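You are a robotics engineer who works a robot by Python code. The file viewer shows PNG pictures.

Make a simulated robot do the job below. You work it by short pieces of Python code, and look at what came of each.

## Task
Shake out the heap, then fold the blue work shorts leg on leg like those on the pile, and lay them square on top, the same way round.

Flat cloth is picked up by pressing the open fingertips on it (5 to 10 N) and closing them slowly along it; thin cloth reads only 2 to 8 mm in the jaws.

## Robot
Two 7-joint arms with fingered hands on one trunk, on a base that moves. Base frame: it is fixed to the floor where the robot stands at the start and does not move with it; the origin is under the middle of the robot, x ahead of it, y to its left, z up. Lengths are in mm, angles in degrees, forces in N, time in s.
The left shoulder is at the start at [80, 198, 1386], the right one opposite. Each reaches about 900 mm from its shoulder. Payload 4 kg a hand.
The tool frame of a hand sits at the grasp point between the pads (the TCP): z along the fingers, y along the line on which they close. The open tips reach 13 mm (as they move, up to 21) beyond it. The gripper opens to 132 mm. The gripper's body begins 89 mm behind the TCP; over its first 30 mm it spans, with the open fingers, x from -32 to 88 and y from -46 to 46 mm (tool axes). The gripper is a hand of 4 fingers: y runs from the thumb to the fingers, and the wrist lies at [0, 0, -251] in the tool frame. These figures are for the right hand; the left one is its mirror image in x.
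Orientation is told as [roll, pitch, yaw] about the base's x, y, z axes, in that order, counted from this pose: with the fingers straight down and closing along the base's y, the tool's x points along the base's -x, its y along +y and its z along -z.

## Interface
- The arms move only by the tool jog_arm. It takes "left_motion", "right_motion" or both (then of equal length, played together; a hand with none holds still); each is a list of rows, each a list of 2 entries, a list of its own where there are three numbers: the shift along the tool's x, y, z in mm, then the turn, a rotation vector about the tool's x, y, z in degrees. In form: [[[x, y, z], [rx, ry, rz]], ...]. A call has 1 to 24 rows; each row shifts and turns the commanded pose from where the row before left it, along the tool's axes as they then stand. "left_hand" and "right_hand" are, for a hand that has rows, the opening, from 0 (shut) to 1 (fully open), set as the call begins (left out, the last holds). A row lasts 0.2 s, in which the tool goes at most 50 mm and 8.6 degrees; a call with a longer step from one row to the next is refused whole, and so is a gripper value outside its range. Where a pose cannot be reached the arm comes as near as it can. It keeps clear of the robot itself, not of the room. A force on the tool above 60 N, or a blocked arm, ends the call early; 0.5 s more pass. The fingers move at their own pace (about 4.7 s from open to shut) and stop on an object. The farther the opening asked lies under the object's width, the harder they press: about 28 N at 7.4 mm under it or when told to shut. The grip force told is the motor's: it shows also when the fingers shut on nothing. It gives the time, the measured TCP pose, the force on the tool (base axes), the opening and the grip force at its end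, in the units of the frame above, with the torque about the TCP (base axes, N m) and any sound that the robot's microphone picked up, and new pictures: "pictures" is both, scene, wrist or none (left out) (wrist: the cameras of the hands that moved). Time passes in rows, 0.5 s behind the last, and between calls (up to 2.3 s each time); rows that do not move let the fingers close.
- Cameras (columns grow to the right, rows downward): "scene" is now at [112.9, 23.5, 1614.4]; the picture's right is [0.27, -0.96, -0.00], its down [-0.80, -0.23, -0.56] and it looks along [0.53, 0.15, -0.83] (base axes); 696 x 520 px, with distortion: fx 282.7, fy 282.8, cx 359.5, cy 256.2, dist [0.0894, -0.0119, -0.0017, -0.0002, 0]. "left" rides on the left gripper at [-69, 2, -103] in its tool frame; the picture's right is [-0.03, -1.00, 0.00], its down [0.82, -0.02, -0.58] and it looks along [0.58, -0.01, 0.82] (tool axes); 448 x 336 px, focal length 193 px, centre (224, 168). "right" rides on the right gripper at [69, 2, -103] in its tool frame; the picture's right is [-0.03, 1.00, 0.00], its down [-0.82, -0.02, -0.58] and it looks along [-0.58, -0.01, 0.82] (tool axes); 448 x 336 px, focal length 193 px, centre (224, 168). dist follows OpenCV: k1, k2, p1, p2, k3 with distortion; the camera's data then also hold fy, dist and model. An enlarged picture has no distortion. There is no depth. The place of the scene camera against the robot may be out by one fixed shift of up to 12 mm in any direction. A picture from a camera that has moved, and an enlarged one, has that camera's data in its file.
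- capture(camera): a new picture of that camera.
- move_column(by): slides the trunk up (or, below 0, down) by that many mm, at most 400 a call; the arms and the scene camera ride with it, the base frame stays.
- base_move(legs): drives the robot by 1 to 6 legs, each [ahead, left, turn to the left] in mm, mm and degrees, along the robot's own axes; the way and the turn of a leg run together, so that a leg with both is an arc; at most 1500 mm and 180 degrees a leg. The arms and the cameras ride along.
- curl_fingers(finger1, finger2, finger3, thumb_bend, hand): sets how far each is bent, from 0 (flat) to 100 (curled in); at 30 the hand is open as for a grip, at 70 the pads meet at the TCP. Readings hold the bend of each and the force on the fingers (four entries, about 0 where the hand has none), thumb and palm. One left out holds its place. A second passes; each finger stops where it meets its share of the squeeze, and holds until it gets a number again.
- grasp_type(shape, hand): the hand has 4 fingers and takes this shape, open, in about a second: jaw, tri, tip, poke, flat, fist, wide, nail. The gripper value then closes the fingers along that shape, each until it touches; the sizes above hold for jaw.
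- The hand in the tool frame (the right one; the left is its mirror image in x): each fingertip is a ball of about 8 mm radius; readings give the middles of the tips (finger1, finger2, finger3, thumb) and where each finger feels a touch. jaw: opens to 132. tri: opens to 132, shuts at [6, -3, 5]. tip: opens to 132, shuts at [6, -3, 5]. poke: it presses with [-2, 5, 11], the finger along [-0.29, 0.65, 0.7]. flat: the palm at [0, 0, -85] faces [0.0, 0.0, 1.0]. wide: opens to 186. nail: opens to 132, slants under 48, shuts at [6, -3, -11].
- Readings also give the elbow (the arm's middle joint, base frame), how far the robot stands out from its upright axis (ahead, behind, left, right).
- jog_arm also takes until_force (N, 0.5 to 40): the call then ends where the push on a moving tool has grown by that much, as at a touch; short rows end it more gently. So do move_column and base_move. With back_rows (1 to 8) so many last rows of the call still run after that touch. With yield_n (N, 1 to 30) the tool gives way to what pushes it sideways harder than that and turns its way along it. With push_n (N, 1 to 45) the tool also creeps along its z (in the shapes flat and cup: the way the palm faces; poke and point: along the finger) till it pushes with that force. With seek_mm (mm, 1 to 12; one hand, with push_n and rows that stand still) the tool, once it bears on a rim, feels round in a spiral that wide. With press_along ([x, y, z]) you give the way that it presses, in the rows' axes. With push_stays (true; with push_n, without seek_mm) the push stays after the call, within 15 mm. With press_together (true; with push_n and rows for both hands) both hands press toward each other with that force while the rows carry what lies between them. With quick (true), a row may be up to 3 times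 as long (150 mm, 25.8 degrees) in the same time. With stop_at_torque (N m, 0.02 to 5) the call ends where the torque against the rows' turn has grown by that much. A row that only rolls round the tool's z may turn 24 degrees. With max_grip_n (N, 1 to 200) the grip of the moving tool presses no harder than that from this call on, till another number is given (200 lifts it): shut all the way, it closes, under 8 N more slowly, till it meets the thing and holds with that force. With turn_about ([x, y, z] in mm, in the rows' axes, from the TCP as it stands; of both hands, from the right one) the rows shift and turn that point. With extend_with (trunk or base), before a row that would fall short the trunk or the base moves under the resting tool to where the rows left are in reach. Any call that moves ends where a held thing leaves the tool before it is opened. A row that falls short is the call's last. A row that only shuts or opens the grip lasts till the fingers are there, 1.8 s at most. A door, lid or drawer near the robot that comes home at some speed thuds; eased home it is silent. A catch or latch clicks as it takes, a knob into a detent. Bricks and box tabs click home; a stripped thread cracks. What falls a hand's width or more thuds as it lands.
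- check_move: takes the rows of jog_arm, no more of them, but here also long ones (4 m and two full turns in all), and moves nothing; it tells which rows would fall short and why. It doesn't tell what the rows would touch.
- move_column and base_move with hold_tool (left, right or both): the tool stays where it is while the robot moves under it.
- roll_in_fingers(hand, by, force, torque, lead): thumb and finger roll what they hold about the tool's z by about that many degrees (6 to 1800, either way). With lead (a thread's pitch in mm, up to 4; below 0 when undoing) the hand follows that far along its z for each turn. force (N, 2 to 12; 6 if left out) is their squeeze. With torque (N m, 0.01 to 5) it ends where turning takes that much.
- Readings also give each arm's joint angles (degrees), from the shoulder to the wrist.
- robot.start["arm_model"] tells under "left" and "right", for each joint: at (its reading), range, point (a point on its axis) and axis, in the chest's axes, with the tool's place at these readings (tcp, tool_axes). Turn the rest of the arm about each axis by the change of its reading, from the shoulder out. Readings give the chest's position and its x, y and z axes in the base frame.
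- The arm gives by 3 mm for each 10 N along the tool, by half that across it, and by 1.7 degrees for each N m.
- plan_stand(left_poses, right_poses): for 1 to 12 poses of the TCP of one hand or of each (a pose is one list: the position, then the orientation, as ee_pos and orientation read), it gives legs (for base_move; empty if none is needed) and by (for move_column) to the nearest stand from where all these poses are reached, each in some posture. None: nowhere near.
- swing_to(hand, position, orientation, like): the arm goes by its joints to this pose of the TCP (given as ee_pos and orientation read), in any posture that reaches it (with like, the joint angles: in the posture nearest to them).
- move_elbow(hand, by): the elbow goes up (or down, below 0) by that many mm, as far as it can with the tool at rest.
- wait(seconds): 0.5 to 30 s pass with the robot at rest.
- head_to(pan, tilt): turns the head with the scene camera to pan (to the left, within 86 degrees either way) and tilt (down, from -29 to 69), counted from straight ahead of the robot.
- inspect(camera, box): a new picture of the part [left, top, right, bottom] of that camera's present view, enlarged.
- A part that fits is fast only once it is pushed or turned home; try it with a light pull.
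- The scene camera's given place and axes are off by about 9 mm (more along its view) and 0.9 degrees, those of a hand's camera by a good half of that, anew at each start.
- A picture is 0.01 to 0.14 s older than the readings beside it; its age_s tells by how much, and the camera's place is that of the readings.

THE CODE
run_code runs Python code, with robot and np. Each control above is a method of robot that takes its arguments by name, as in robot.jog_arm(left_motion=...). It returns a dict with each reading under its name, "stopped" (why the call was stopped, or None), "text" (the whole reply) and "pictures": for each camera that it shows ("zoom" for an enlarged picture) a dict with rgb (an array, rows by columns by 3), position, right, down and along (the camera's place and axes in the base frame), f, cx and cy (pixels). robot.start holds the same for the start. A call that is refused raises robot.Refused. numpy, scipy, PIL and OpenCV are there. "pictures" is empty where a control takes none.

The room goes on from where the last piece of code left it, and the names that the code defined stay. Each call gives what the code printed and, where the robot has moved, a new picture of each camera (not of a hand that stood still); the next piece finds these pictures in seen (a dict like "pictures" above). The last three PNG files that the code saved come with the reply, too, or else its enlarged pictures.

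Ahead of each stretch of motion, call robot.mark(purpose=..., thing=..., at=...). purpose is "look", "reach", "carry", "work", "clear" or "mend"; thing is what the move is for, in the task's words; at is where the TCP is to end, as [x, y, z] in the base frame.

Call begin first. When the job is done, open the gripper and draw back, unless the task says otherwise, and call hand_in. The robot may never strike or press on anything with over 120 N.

Request:
begin()

```text
The code runs in /workdir/runs/start0.
time: 0.0
left_ee_pos: [347.9, 172.2, 1039.9]
left_orientation: [-0.1, 0.1, 0.0]
left_ft_force: [0.0, 0.0, 0.0]
left_moment: [0.0, 0.0, 0.0]
left_gripper_width: 131.8
left_finger_force: 0.1
left_shape: jaw
left_bend: [30.0, 30.0, 30.0, 30.0]
left_finger forces: [0.0, 0.0, 0.0, 0.1, 0.0, 0.1]
left_fingertips: [[-17.4, 74.3, 5.4], [17.6, 74.1, 4.5], [18.8, -74.0, 4.3], [-17.6, -73.4, 5.1]]
left_joint angles: [-5.4, -59.9, 94.7, 82.2, 109.0, 160.5, -155.6]
left_elbow: [60.0, 199.0, 1185.0]
right_ee_pos: [383.3, -64.2, 1040.9]
right_orientation: [0.1, 0.0, 0.0]
right_ft_force: [0.0, 0.0, 0.0]
right_moment: [0.0, 0.0, 0.0]
right_gripper_width: 131.8
right_finger_force: 0.1
right_shape: jaw
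right_bend: [30.0, 30.0, 30.0, 30.0]
right_finger forces: [0.0, 0.0, 0.1, 0.0, 0.1, 0.1]
right_fingertips: [[17.9, 74.1, 4.5], [-18.4, 73.6, 5.2], [-18.4, -74.6, 4.5], [18.1, -74.3, 5.0]]
right_joint angles: [-23.7, -40.5, 91.4, 67.2, 105.8, 163.9, 39.5]
right_elbow: [120.0, -180.0, 1181.0]
trunk travel left (down, up): [-796.0, 44.0]
robot x, y, heading: [2.0, -1.1, 0.1]
stands out: [440.0, 280.0, 280.0, 320.0]
chest position: [1.3, 0.3, 1386.0]
chest axes: [[1.0, 0.0, -0.0009], [0.0, 1.0, -0.0002], [0.0009, 0.0002, 1.0]]
head pan, tilt: [15.9, 56.2]
at 0 s; pictures: scene, right, left
```

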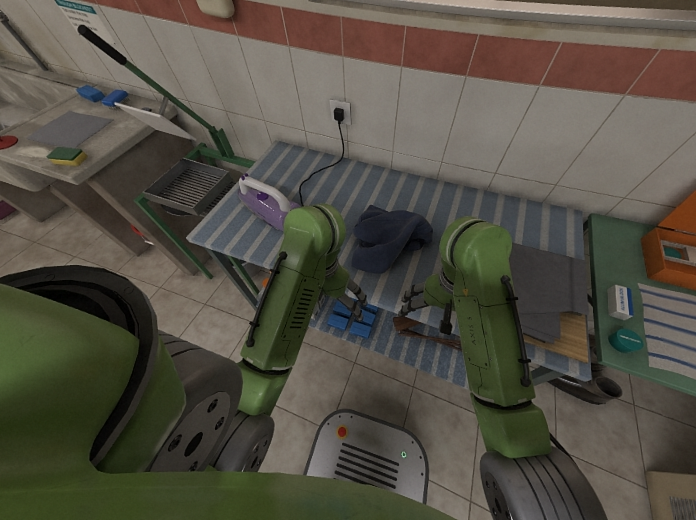

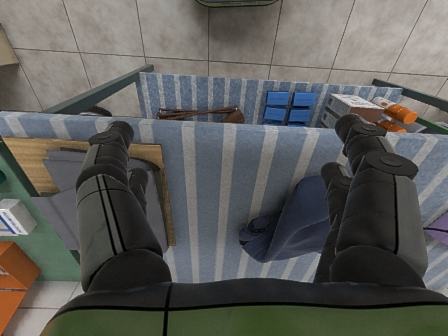

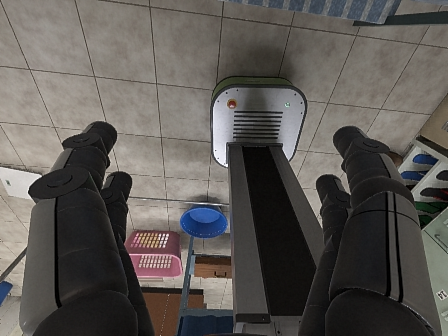

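```python
import numpy as np, cv2, json
from PIL import Image
print(robot.start.keys())
for k,v in robot.start['pictures'].items():
    print(k,{a:b for a,b in v.items() if a!='rgb'})
print(robot.start['arm_model'])
r=robot.inspect(camera='scene',box=[320,170,460,290])
print(r['text'])
r2=robot.inspect(camera='scene',box=[440,200,640,400])
print(r2['text'])
r3=robot.inspect(camera='right',box=[0,100,200,300])
```

```text
dict_keys(['stopped', 'text', 'time', 'left_ee_pos', 'left_orientation', 'left_ft_force', 'left_moment', 'left_gripper_width', 'left_finger_force', 'left_shape', 'left_bend', 'left_finger forces', 'left_fingertips', 'left_joint angles', 'left_elbow', 'right_ee_pos', 'right_orientation', 'right_ft_force', 'right_moment', 'right_gripper_width', 'right_finger_force', 'right_shape', 'right_bend', 'right_finger forces', 'right_fingertips', 'right_joint angles', 'right_elbow', 'trunk travel left (down, up)', 'robot x, y, heading', 'stands out', 'chest position', 'chest axes', 'head pan, tilt', 'pictures', 'arm_model'])
scene {'position': array([ 112.9,   23.5, 1614.4]), 'right': array([ 2.744e-01, -9.616e-01, -1.000e-04]), 'down': array([-0.7998, -0.2282, -0.5552]), 'along': array([ 0.5338,  0.1524, -0.8317]), 'f': 282.7, 'cx': 359.5, 'cy': 256.2, 'fy': 282.8, 'dist': array([ 0.0894, -0.0119, -0.0017, -0.0002,  0.    ]), 'model': 'radial', 'age_s': 0.114}
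right {'position': array([ 314. ,  -62.9, 1144.5]), 'right': array([0.027 , 0.9997, 0.0013]), 'down': array([ 0.8156, -0.0228,  0.5782]), 'along': array([ 0.578 , -0.0145, -0.816 ]), 'f': 193.2, 'cx': 224.0, 'cy': 168.0, 'age_s': 0.097}
left {'position': array([ 417. ,  173. , 1142.6]), 'right': array([ 0.0235, -0.9997,  0.0011]), 'down': array([-0.8155, -0.0185,  0.5785]), 'along': array([-0.5783, -0.0145, -0.8156]), 'f': 193.2, 'cx': 224.0, 'cy': 168.0, 'age_s': 0.096}
{'left': {'at': [-5.42, -59.86, 94.75, 82.24, 109.03, 160.49, -155.6], 'range': [[-107.0, 107.0], [-66.0, 124.0], [-26.0, 95.0], [2.0, 147.0], [-164.0, 164.0], [-164.0, 164.0], [-172.0, 172.0]], 'point': [[78.6, 197.2, 100.3], [78.7, 197.2, 0.3], [-65.8, 211.0, -84.2], [59.4, 199.1, -201.2], [162.2, 189.4, -188.7], [345.9, 171.9, -93.9], [346.0, 171.9, -163.9]], 'axis': [[-0.0009, -0.0002, 1.0], [-0.0945, -0.9955, -0.0003], [-0.0945, -0.9955, -0.0003], [-0.0945, -0.9955, -0.0003], [-0.8856, 0.0842, -0.4568], [-0.7886, 0.3583, 0.4998], [-0.0002, 0.0007, 1.0]], 'slides': [False, False, False, False, False, False, False], 'tcp': [346.0, 171.7, -345.3], 'tool_axes': [[-1.0, 0.0002, -0.0002], [0.0002, 1.0, -0.0007], [0.0002, -0.0007, -1.0]]}, 'right': {'at': [-23.73, -40.53, 91.44, 67.24, 105.84, 163.91, 39.53], 'range': [[-107.0, 107.0], [-66.0, 124.0], [-26.0, 95.0], [2.0, 147.0], [-164.0, 164.0], [-164.0, 164.0], [-172.0, 172.0]], 'point': [[78.6, -197.8, 100.2], [78.7, -197.8, 0.2], [-21.1, -241.7, -127.6], [119.1, -180.1, -205.4], [213.5, -138.6, -191.0], [380.9, -65.0, -92.9], [381.0, -64.9, -162.9]], 'axis': [[0.0009, 0.0002, -1.0], [0.4024, -0.9155, 0.0002], [0.4024, -0.9155, 0.0002], [0.4024, -0.9155, 0.0002], [0.8068, 0.3547, 0.4725], [0.6688, 0.5521, -0.4979], [0.002, 0.0017, -1.0]], 'slides': [False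, False, False, False, False, False, False], 'tcp': [381.4, -64.6, -344.3], 'tool_axes': [[-1.0, 0.0, -0.002], [0.0, 1.0, 0.0017], [0.002, 0.0017, -1.0]]}}
4.34 times; it has an f, cx and cy of its own
2.64 times; it has an f, cx and cy of its own
at 0 s; pictures: 002_zoom.png, 003_zoom.png, 004_zoom.png
```

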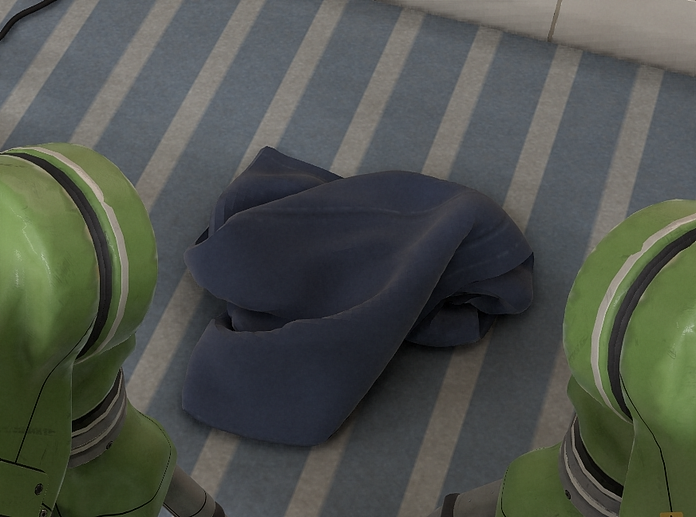

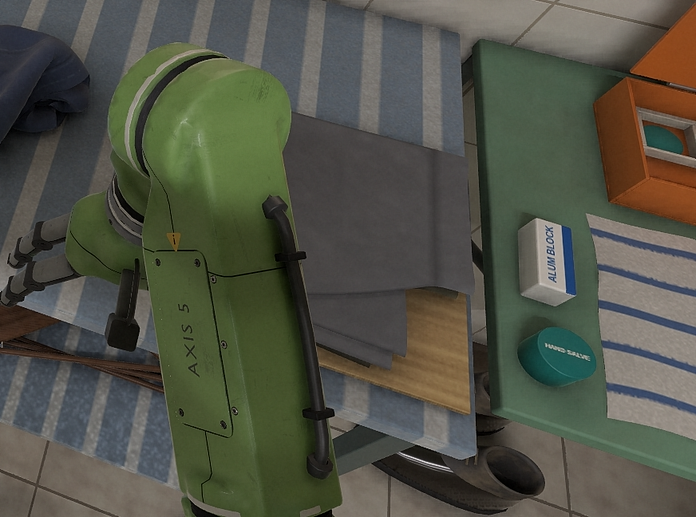

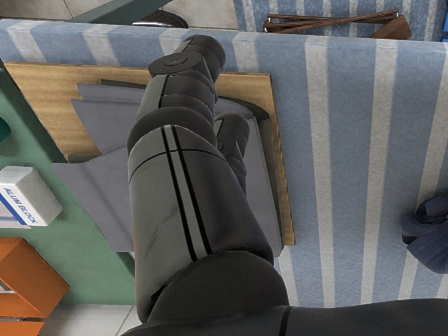

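```python
from scipy.spatial.transform import Rotation as Rot
def ray(p,u,v):
    if 'dist' in p and p['dist'] is not None and np.any(np.array(p['dist'])!=0):
        K=np.array([[p['f'],0,p['cx']],[0,p.get('fy',p['f']),p['cy']],[0,0,1.]])
        xy=cv2.undistortPointsIter(np.array([[[u,v]]],float),K,np.array(p['dist'],float),None,None,(3,100,1e-9))[0,0]
    else:
        xy=np.array([(u-p['cx'])/p['f'],(v-p['cy'])/p.get('fy',p['f'])])
    d=np.array(p['along'])+xy[0]*np.array(p['right'])+xy[1]*np.array(p['down'])
    return np.array(p['position'],float),d/np.linalg.norm(d)
def onz(p,u,v,z):
    o,d=ray(p,u,v); return o+d*(z-o[2])/d[2]
def proj(p,X):
    X=np.atleast_2d(np.array(X,float))-p['position']
    c=np.stack([X@p['right'],X@p['down'],X@p['along']],1)
    x=c[:,0]/c[:,2];y=c[:,1]/c[:,2]
    if 'dist' in p and p['dist'] is not None:
        k1,k2,p1,p2,k3=p['dist'];r2=x*x+y*y
        s=1+k1*r2+k2*r2*r2+k3*r2**3
        x,y=x*s+2*p1*x*y+p2*(r2+2*x*x), y*s+p1*(r2+2*y*y)+2*p2*x*y
    return np.stack([p['cx']+p['f']*x,p['cy']+p.get('fy',p['f'])*y],1)
def tri(obs):
    A=np.zeros((3,3));b=np.zeros(3);R=[]
    for p,u,v in obs:
        o,d=ray(p,u,v);M=np.eye(3)-np.outer(d,d);A+=M;b+=M@o;R.append((o,M))
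    X=np.linalg.solve(A,b)
    return X,[float(np.linalg.norm(M@(X-o))) for o,M in R]
def ortho(p,z,xr,yr,s=1.0,grid=50,gam=1.0):
    # top-down picture: up=+x, left=+y
    xs=np.arange(xr[1],xr[0],-1/s);ys=np.arange(yr[1],yr[0],-1/s)
    Y,X=np.meshgrid(ys,xs)
    P=np.stack([X.ravel(),Y.ravel(),np.full(X.size,z)],1)
    uv=proj(p,P).astype(np.float32)
    im=cv2.remap(np.ascontiguousarray(p['rgb']),uv[:,0].reshape(X.shape),uv[:,1].reshape(X.shape),cv2.INTER_CUBIC)
    if gam!=1: im=(255*(im/255.)**gam).astype(np.uint8)
    im=np.ascontiguousarray(im)
    if grid:
        for x in np.arange(np.ceil(xr[0]/grid)*grid,xr[1],grid):
            r=int(round((xr[1]-x)*s)); 
            for y in np.arange(np.ceil(yr[0]/grid)*grid,yr[1],grid):
                c=int(round((yr[1]-y)*s)); cv2.drawMarker(im,(c,r),(255,255,0),cv2.MARKER_CROSS,5,1)
            cv2.putText(im,str(int(x)),(0,r+4),cv2.FONT_HERSHEY_SIMPLEX,0.38,(255,255,0),1)
        for y in np.arange(np.ceil(yr[0]/grid)*grid,yr[1],grid):
            c=int(round((yr[1]-y)*s)); cv2.putText(im,str(int(y)),(c-14,10),cv2.FONT_HERSHEY_SIMPLEX,0.38,(255,255,0),1)
    return im
def save(im,name): Image.fromarray(im).save(name)
def big(im,k=2,gam=1.0):
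    im=cv2.resize(np.ascontiguousarray(im),None,fx=k,fy=k,interpolation=cv2.INTER_CUBIC)
    return (255*(im/255.)**gam).astype(np.uint8)
S0=robot.start['pictures']['scene'];R0=robot.start['pictures']['right']
Z1=r['pictures']['zoom'];Z2=r2['pictures']['zoom'];Z3=r3['pictures']['zoom']
print({a:b for a,b in Z1.items() if a!='rgb'})
save(big(R0['rgb'],2.5,0.8),'a.png')
save(big(S0['rgb'],2,0.8),'b.png')
# board corners
print(tri([(Z2,469,414),(Z3,4,62)]))
print(tri([(Z2,472,294),(Z3,53,163)]))
print(tri([(Z2,405,355),(Z3,71,99)]))
```

```text
{'position': array([ 112.9,   23.5, 1614.4]), 'right': array([ 2.744e-01, -9.616e-01, -1.000e-04]), 'down': array([-0.7998, -0.2282, -0.5552]), 'along': array([ 0.5338,  0.1524, -0.8317]), 'f': 1228.3, 'cx': 217.7, 'cy': 370.4, 'age_s': 0.114}
(array([ 472.86063314, -501.83130853,  799.69655768]), [1.243279966229454, 1.2432799662296508])
(array([ 606.75170967, -506.3025424 ,  824.94127666]), [1.7474490116592707, 1.7474490116593258])
(array([ 513.68092472, -432.39837718,  817.46282004]), [0.37306835786584064, 0.37306835786593173])
at 0 s; pictures: a.png, b.png
```

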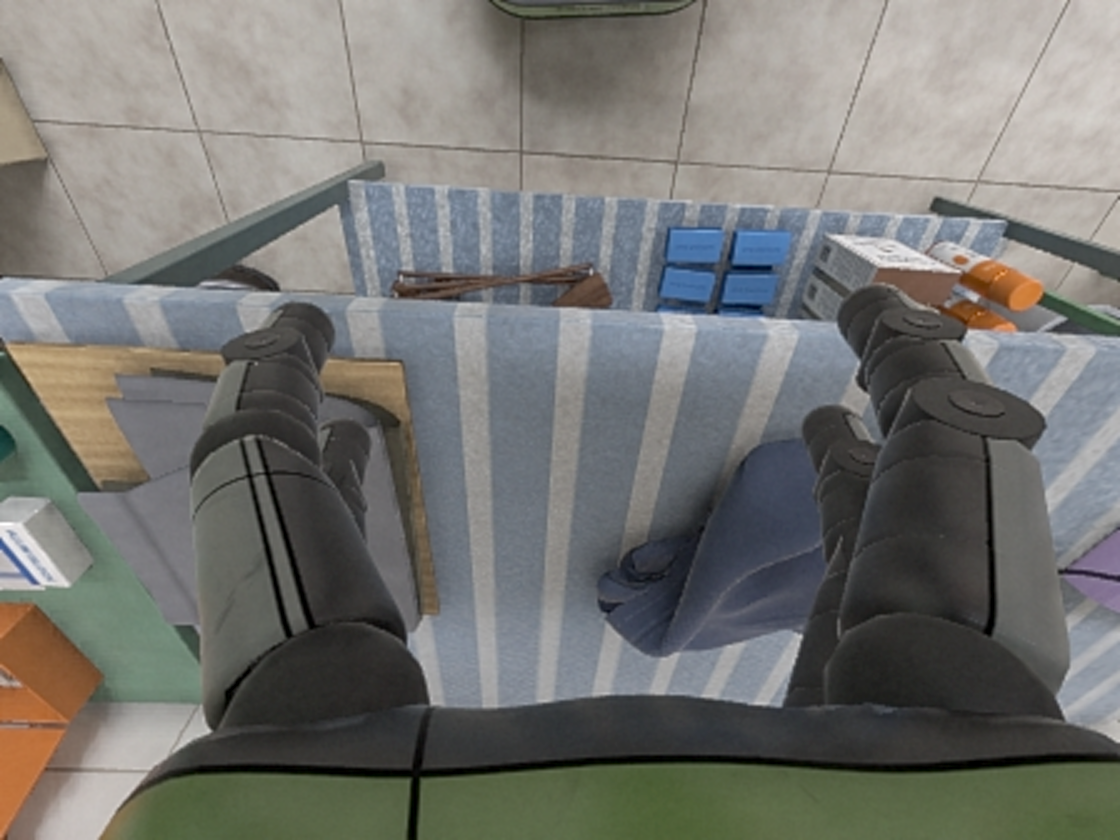

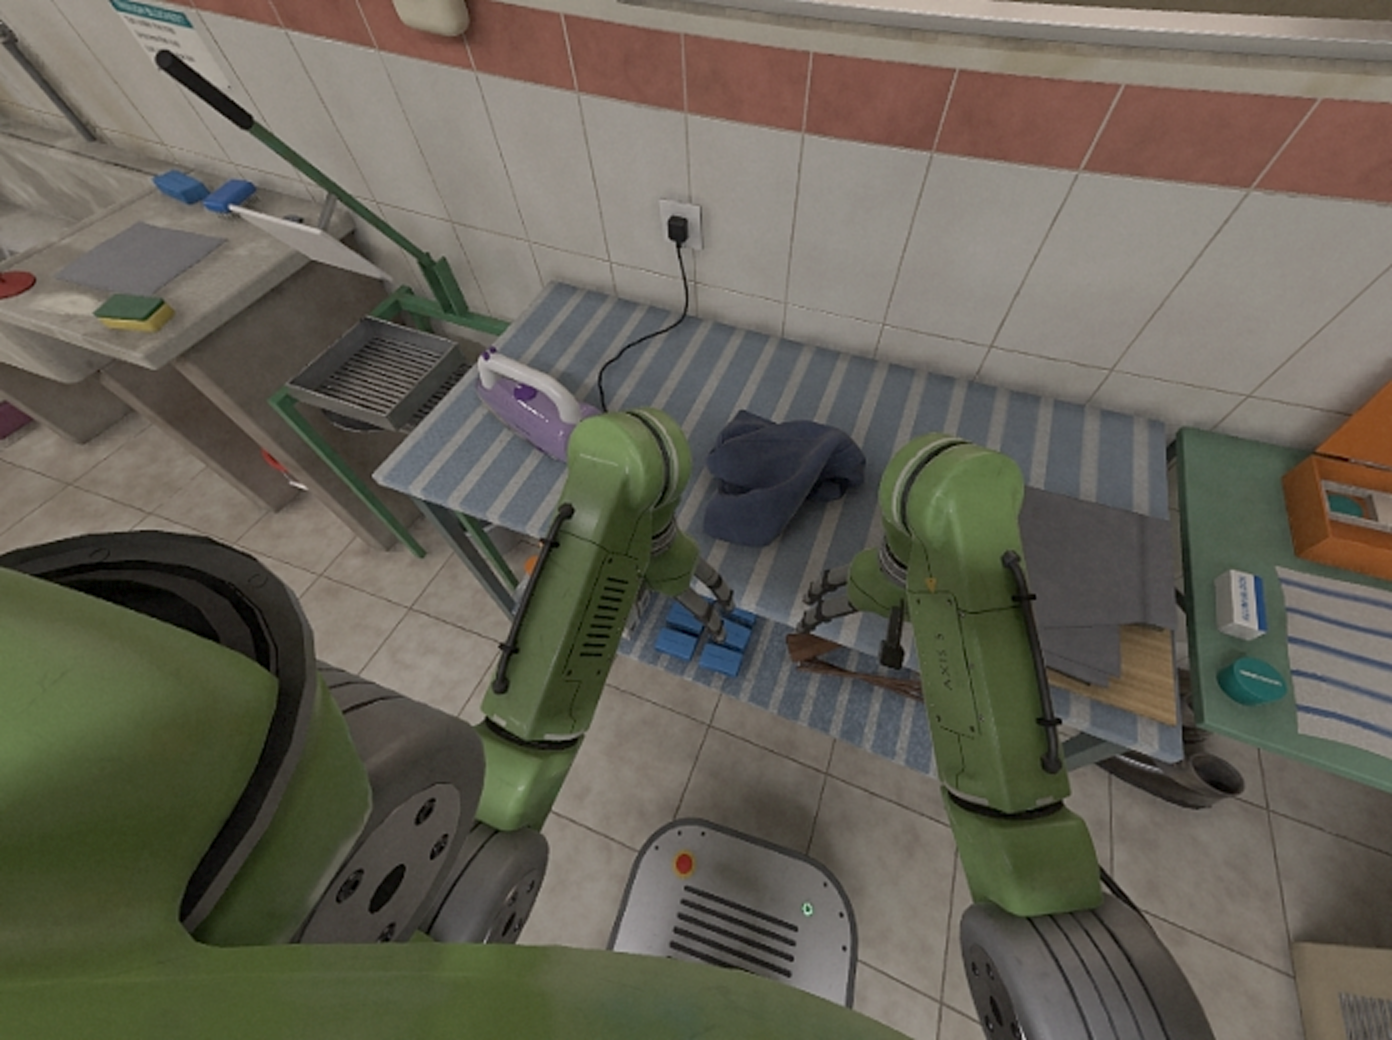

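```python
save(ortho(S0,790,(350,1050),(-650,800),0.9,100,0.8),'a.png')
save(ortho(R0,790,(350,1050),(-650,800),0.9,100,0.8),'b.png')
r4=robot.inspect(camera='scene',box=[495,230,615,380]);Z4=r4['pictures']['zoom']
save(big(Z4['rgb'],1.5,0.7),'c.png')
```

```text
at 0 s; pictures: a.png, b.png, c.png
```

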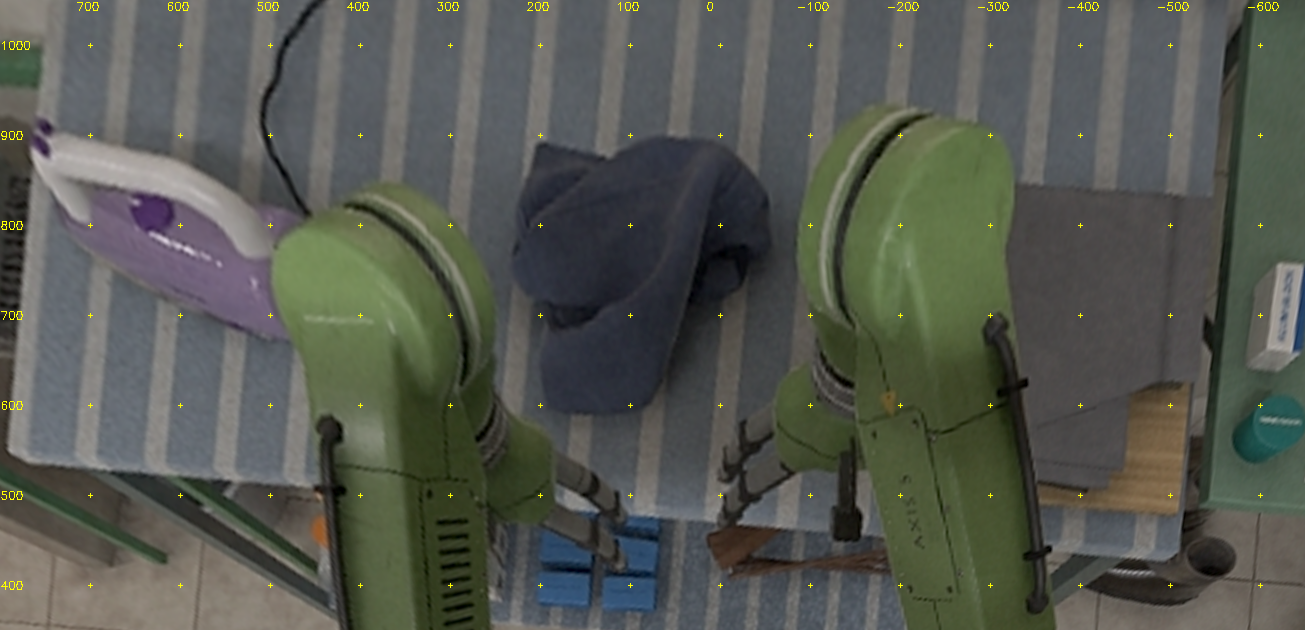

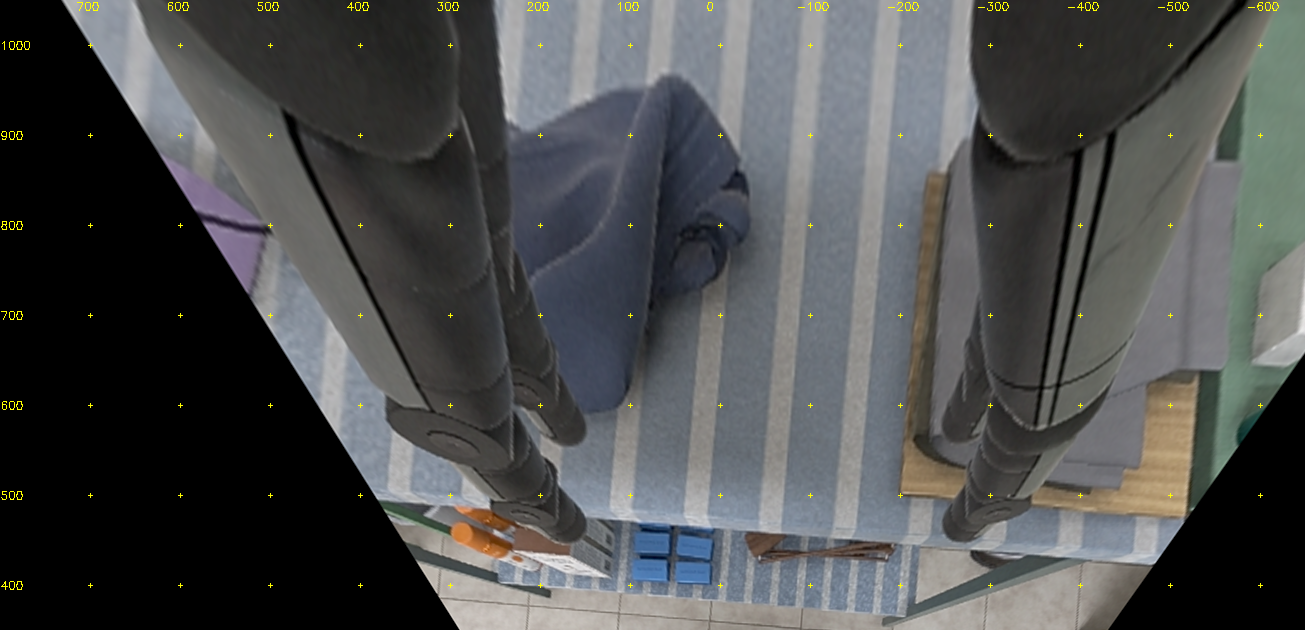

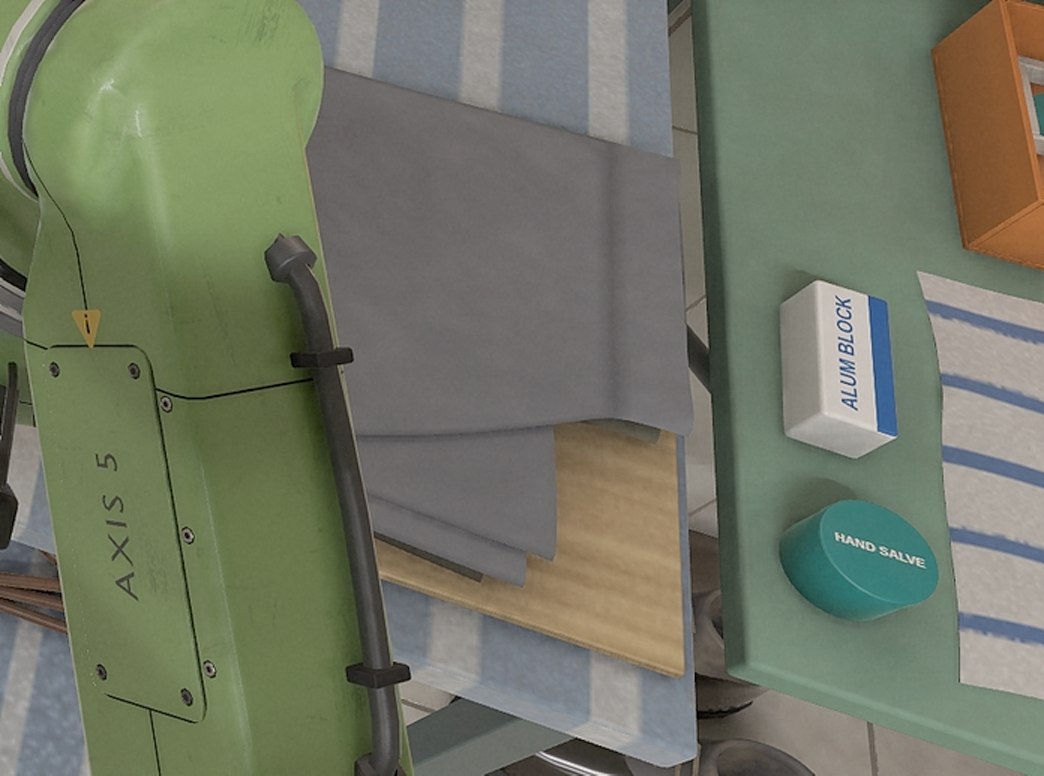

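```python
def zoom(cam,box):
    return robot.inspect(camera=cam,box=box)['pictures']['zoom']
def enh(im,k=1.5,lo=1,hi=99,gam=0.8):
    im=cv2.resize(np.ascontiguousarray(im),None,fx=k,fy=k,interpolation=cv2.INTER_CUBIC).astype(float)
    a,b=np.percentile(im,[lo,hi]);return (255*np.clip((im-a)/(b-a),0,1)**gam).astype(np.uint8)
Z5=zoom('scene',[345,197,440,278]);save(enh(Z5['rgb'],1.7,0.5,90),'a.png')
Z6=zoom('right',[230,170,340,270]);save(enh(Z6['rgb'],2.5,0.5,85),'b.png')
Z7=zoom('right',[110,135,200,260]);save(enh(Z7['rgb'],2.5,0.5,99),'c.png')
```

```text
at 0 s; pictures: a.png, b.png, c.png
```

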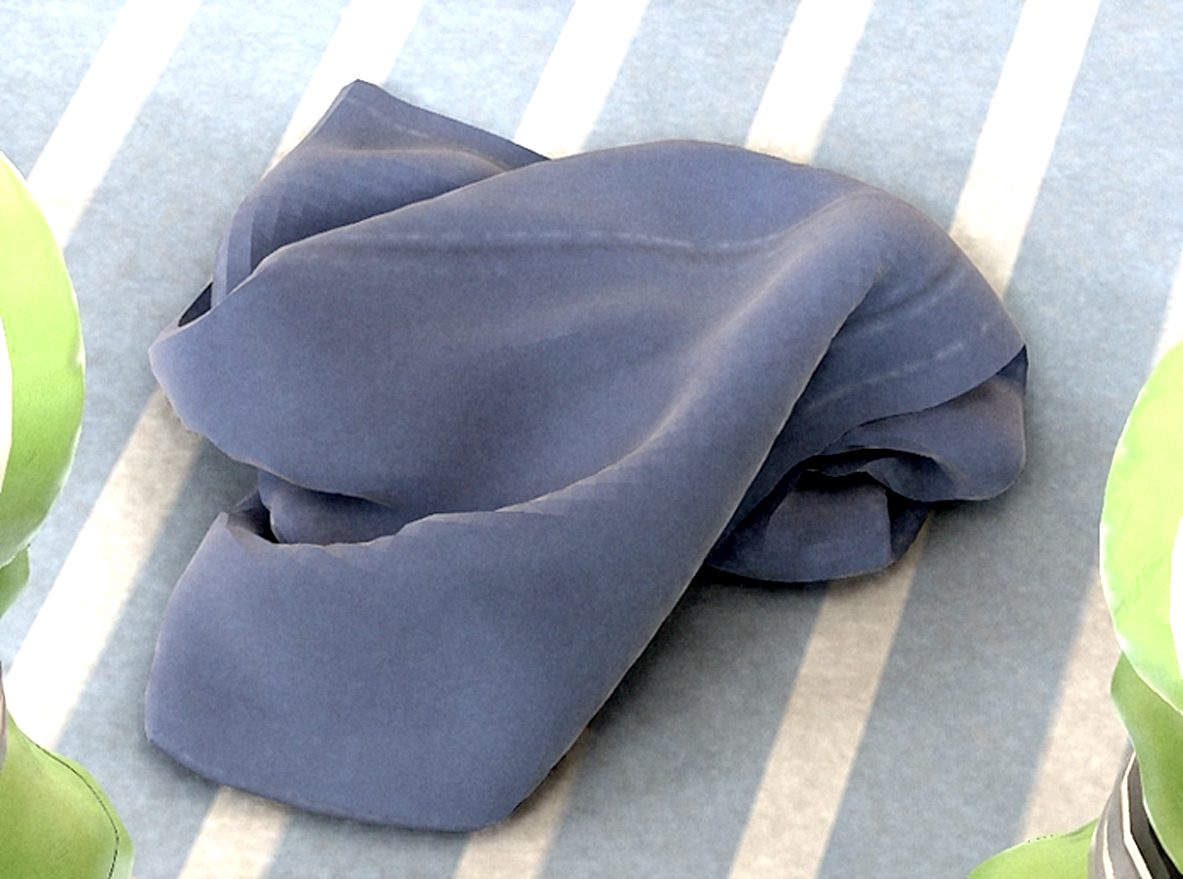

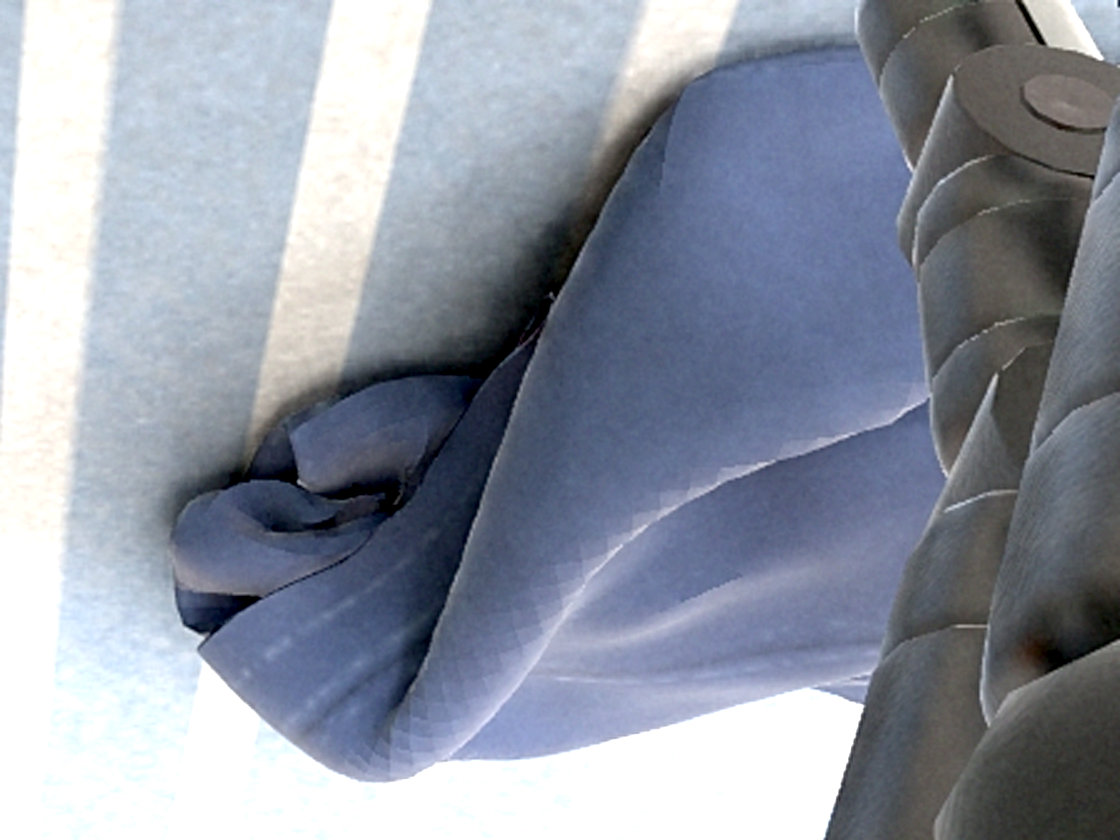

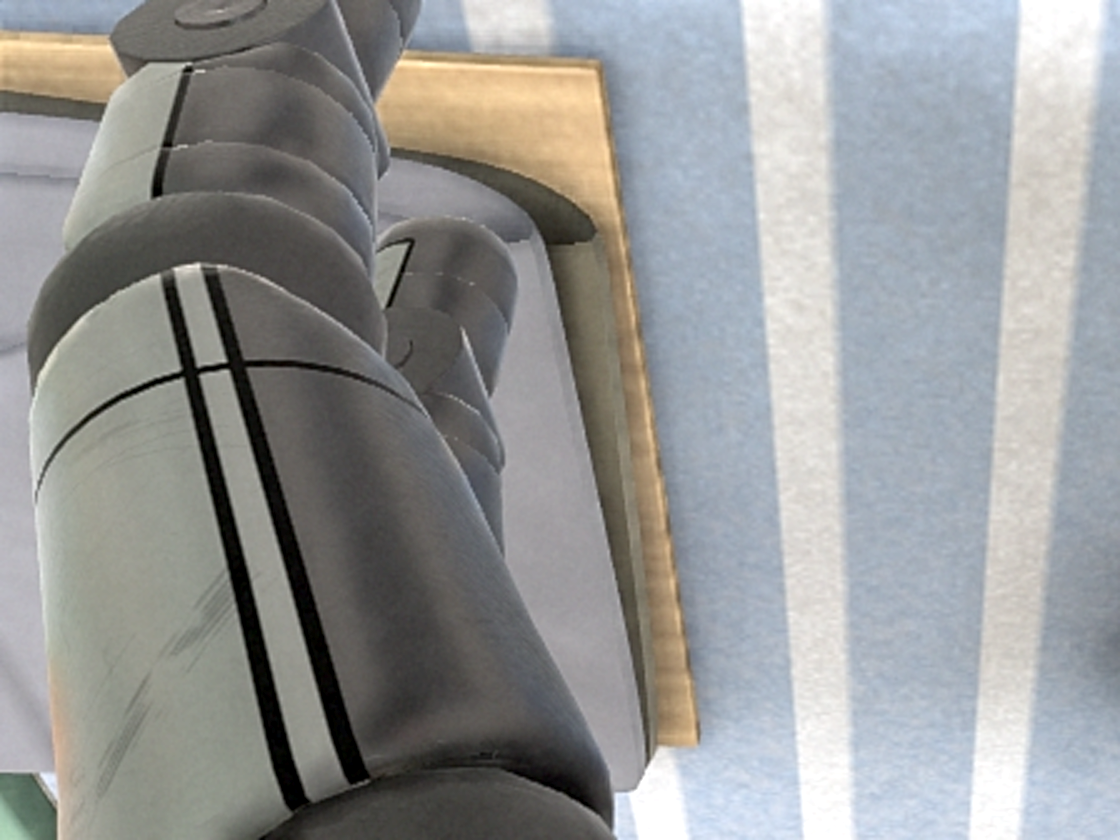

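```python
def enhg(im,k=1.5,sig=25,gain=6):
    g=cv2.cvtColor(np.ascontiguousarray(im),cv2.COLOR_RGB2GRAY).astype(np.float32)
    g=cv2.GaussianBlur(g,(0,0),1.2);l=np.log(g+5)
    d=l-cv2.GaussianBlur(l,(0,0),sig)
    return cv2.resize(np.clip(128+d*gain*128,0,255).astype(np.uint8),None,fx=k,fy=k,interpolation=cv2.INTER_CUBIC)
Z8=zoom('scene',[505,240,600,350]);save(enhg(Z8['rgb'],1.6,15,8),'a.png')
save(enhg(Z5['rgb'],1.7,8,7),'b.png')
print(tri([(Z5,1025/1.7,345/1.7),(Z6,200/2.5,650/2.5)]))
print(tri([(Z5,870/1.7,190/1.7),(Z6,380/2.5,778/2.5)]))
print(tri([(Z5,885/1.7,487/1.7),(Z6,298/2.5,483/2.5)]))
print(tri([(Z5,890/1.7,560/1.7),(Z6,292/2.5,430/2.5)]))
print(tri([(Z5,500/1.7,825/1.7),(Z6,690/2.5,80/2.5)]))
for u,v in [(358,80),(150,350),(222,515),(148,738)]: print(onz(Z5,u/1.7,v/1.7,800))
print(onz(S0,350,409,200),onz(S0,350,409,300),onz(S0,350,409,0))
L0=robot.start['pictures']['left']
print(tri([(S0,342,432),(L0,232,104)]),tri([(S0,404,454),(L0,287,105)]))
```

```text
(array([763.23679567, -37.22584947, 865.3996412 ]), [9.393195426976797, 9.393195426976646])
(array([792.49503453,  17.73093438, 888.88893984]), [7.003840112630126, 7.003840112630073])
(array([711.19906406,  -6.91036687, 846.01429936]), [8.102662553780888, 8.102662553781016])
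(array([676.45555704, -12.10554698, 855.59356159]), [8.48642846041303, 8.486428460413057])
(array([552.3345923 ,  74.52325169, 859.71874714]), [5.178937050696126, 5.178937050695851])
[882.8137731  197.02224275 800.        ]
[742.07425039 233.15200208 800.        ]
[682.2582953  190.50258984 800.        ]
[593.44043146 188.90900325 800.        ]
[240.77418918 102.99190989 200.        ] [231.73331042  97.37172396 300.        ] [258.8559467  114.23228177   0.        ]
(array([148.87693136, 118.41792474, 251.37505299]), [11.157345224842556, 11.15734522484255]) (array([ 148.2877511 , -136.0106112 ,  241.18346368]), [9.894399250833048, 9.894399250833118])
at 0 s; pictures: a.png, b.png
```

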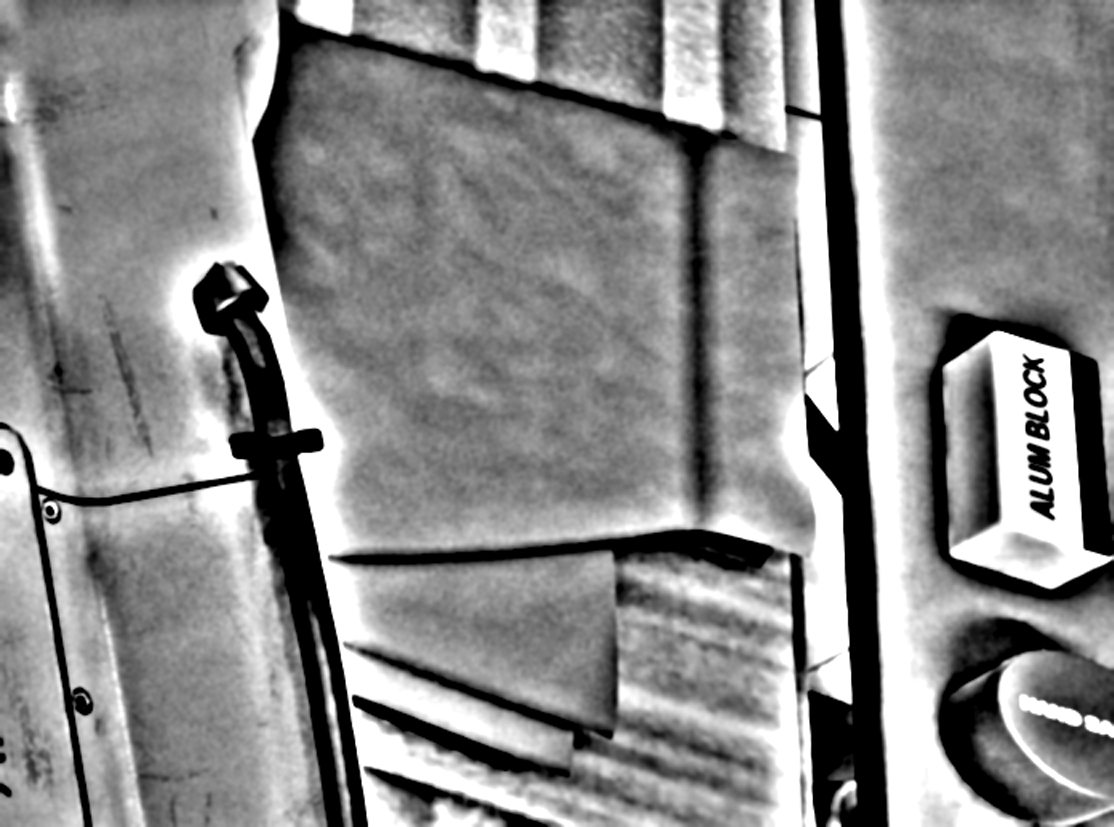

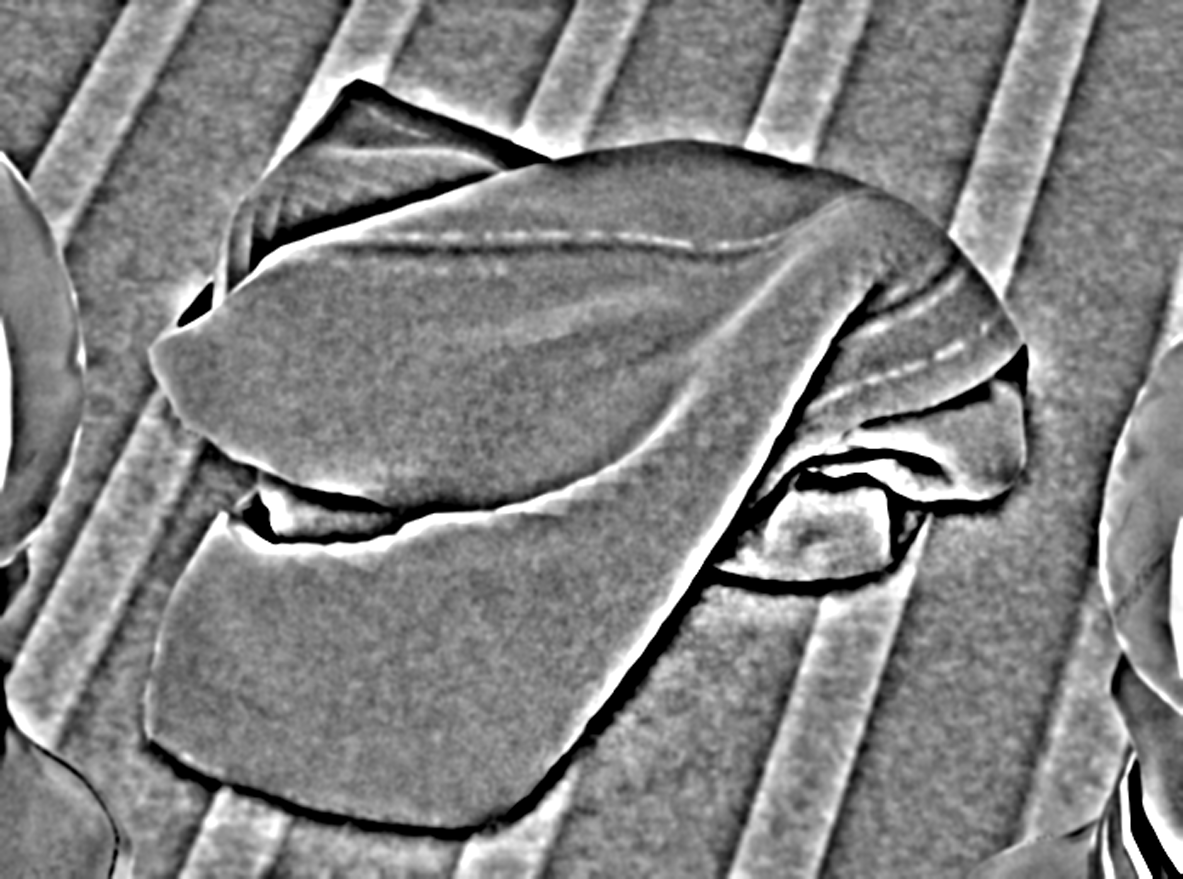

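```python
print('feet',onz(R0,152,67,0),onz(R0,373,81,0))
for z in (150,200,250,300): print(z,onz(R0,140,72,z),onz(R0,401,88,z), onz(S0,311,326,z),onz(S0,467,388,z))
print(tri([(R0,267,92),(S0,369,337)]),tri([(R0,314,94),(S0,328,325)]))
for z in (780,790,800): print(z,[onz(S0,u,v,z).round() for u,v in [(187,238),(277,140.5),(582.5,211),(590,381)]])
print('wall socket', onz(S0,340,115,950))
am=robot.start['arm_model']
def Rz(a): return Rot.from_euler('z',a,degrees=True).as_matrix()
R_DOWN=np.diag([-1.,1,-1])
def ori2R(o): return Rot.from_euler('xyz',o,degrees=True).as_matrix()@R_DOWN
def R2ori(R): return Rot.from_matrix(R@R_DOWN.T).as_euler('xyz',degrees=True)
def fk(h,q,full=False):
    m=am[h];R=np.eye(3);t=np.zeros(3);pts=[];axs=[]
    for i in range(7):
        a=np.array(m['axis'][i]);a=a/np.linalg.norm(a);p=np.array(m['point'][i])
        pts.append(R@p+t);axs.append(R@a)
        Ri=Rot.from_rotvec(a*np.radians(q[i]-m['at'][i])).as_matrix()
        t=R@(p-Ri@p)+t;R=R@Ri
    P=R@np.array(m['tcp'])+t;RT=R@np.array(m['tool_axes']).T
    return (P,RT,np.array(pts),np.array(axs)) if full else (P,RT)
def ik(h,P,R,q0,it=150):
    q=np.array(q0,float);lim=np.array(am[h]['range'])
    for k in range(it):
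        p,r,pts,axs=fk(h,q,True)
        e=np.r_[P-p,200*Rot.from_matrix(R@r.T).as_rotvec()]
        if np.linalg.norm(e)<0.5: break
        J=np.vstack([np.cross(axs,p-pts).T,200*axs.T])
        act=np.ones(7)
        for _ in range(3):
            Ja=J*act
            dq=np.degrees(Ja.T@np.linalg.solve(Ja@Ja.T+100*np.eye(6),e))
            bad=((q<=lim[:,0]+1e-6)&(dq<0))|((q>=lim[:,1]-1e-6)&(dq>0))
            if not bad.any():break
            act[bad]=0
        dq*=min(1,10/max(np.abs(dq).max(),1e-9))
        q=np.clip(q+dq,lim[:,0],lim[:,1])
    return q,np.linalg.norm(e)
print(fk('right',am['right']['at']))
```

```text
feet [ 458.82113693 -446.67336532    0.        ] [560.43551939 753.15041541   0.        ]
150 [ 459.04279131 -457.34420671  150.        ] [563.99863362 796.31130922 150.        ] [553.0976031 417.2466614 150.       ] [ 480.62110161 -391.46899662  150.        ]
200 [ 451.75054439 -437.51292433  200.        ] [551.4295721  753.11315391 200.        ] [538.06763851 403.80270274 200.        ] [ 468.06575124 -377.3004294   200.        ]
250 [ 444.45829746 -417.68164194  250.        ] [538.86051058 709.91499859 250.        ] [523.03767391 390.35874407 250.        ] [ 455.51040087 -363.13186219  250.        ]
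300 [ 437.16605054 -397.85035955  300.        ] [526.29144906 666.71684328 300.        ] [508.00770931 376.91478541 300.        ] [ 442.9550505  -348.96329497  300.        ]
(array([501.47201527,  91.88421546, 398.87700388]), [0.6713036772841325, 0.6713036772839029]) (array([526.72577859, 294.03572898, 336.62863292]), [3.9870066303502796, 3.987006630350308])
780 [array([553., 794., 780.]), array([1174.,  732.,  780.]), array([1074., -575.,  780.]), array([ 435., -512.,  780.])]
790 [array([548., 784., 790.]), array([1161.,  724.,  790.]), array([1063., -568.,  790.]), array([ 431., -506.,  790.])]
800 [array([543., 775., 800.]), array([1148.,  715.,  800.]), array([1051., -561.,  800.]), array([ 428., -499.,  800.])]
wall socket [1185.53550473  412.68937515  950.        ]
(array([ 381.4,  -64.6, -344.3]), array([[-1.    ,  0.    ,  0.002 ],
       [ 0.    ,  1.    ,  0.0017],
       [-0.002 ,  0.0017, -1.    ]]))
at 0 s; pictures: none, as the robot has not moved
```

```python
robot.mark(purpose='reach',thing='blue work shorts',at=[575,28,1041])
st=robot.base_move(legs=[[188,130,-5.1]])
print(st['text'])
```

```text
time: 2.3
left_ee_pos: [556.1, 261.9, 1039.3]
left_orientation: [-0.1, 0.3, -5.0]
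left_ft_force: [1.1, 0.8, -0.4]
left_moment: [-0.17, 0.11, -0.08]
left_gripper_width: 131.8
left_finger_force: 0.1
left_shape: jaw
left_bend: [30.0, 30.0, 30.0, 30.0]
left_finger forces: [0.1, 0.0, 0.0, 0.0, 0.1, 0.1]
left_fingertips: [[-17.4, 74.3, 5.4], [17.6, 74.1, 4.5], [18.8, -74.0, 4.3], [-17.6, -73.4, 5.1]]
left_joint angles: [-5.4, -59.9, 94.9, 82.0, 109.0, 160.5, -155.7]
left_elbow: [270.0, 313.1, 1185.0]
right_ee_pos: [570.4, 23.3, 1040.4]
right_orientation: [0.0, 0.2, -5.0]
right_ft_force: [-1.5, -0.2, 0.1]
right_moment: [-0.25, -0.39, -0.08]
right_gripper_width: 131.8
right_finger_force: 0.0
right_shape: jaw
right_bend: [30.0, 30.0, 30.0, 30.0]
right_finger forces: [0.0, 0.0, 0.1, 0.0, 0.0, 0.0]
right_fingertips: [[17.9, 74.1, 4.5], [-18.4, 73.6, 5.2], [-18.4, -74.6, 4.5], [18.1, -74.3, 5.0]]
right_joint angles: [-23.7, -40.5, 91.6, 67.0, 105.8, 164.0, 39.5]
right_elbow: [297.0, -70.0, 1181.0]
trunk travel left (down, up): [-796.0, 44.0]
robot x, y, heading: [191.7, 118.4, -5.1]
stands out: [450.0, 280.0, 280.0, 310.0]
chest position: [196.0, 121.3, 1386.0]
chest axes: [[0.9961, -0.0879, -0.0026], [0.0879, 0.9961, -0.0013], [0.0027, 0.0011, 1.0]]
head pan, tilt: [15.9, 56.2]
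at 2 s; pictures: scene, right, left
```

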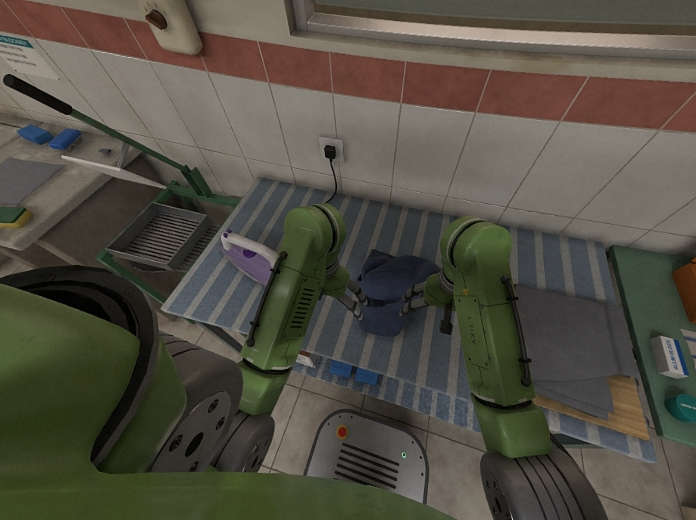

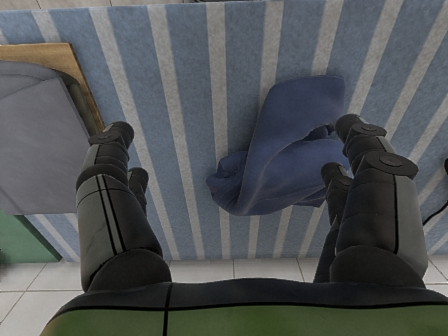

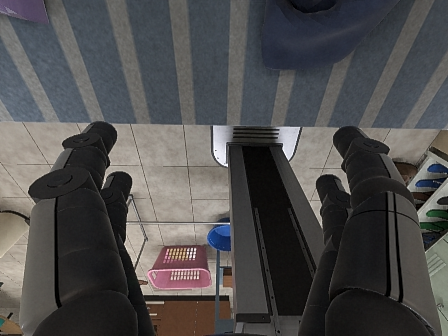

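```python
S1=seen['scene'];R1=seen['right'];L1=seen['left']
Z9=zoom('right',[195,135,275,220]);save(enh(Z9['rgb'],2.6,0.5,80),'a.png')
Z10=zoom('scene',[500,270,665,450]);save(enh(Z10['rgb'],1.7,0.5,99.5),'b.png')
Z11=zoom('right',[0,30,130,230]);save(enh(Z11['rgb'],2.6,0.5,99.5),'c.png')
```

```text
at 2 s; pictures: a.png, b.png, c.png
```

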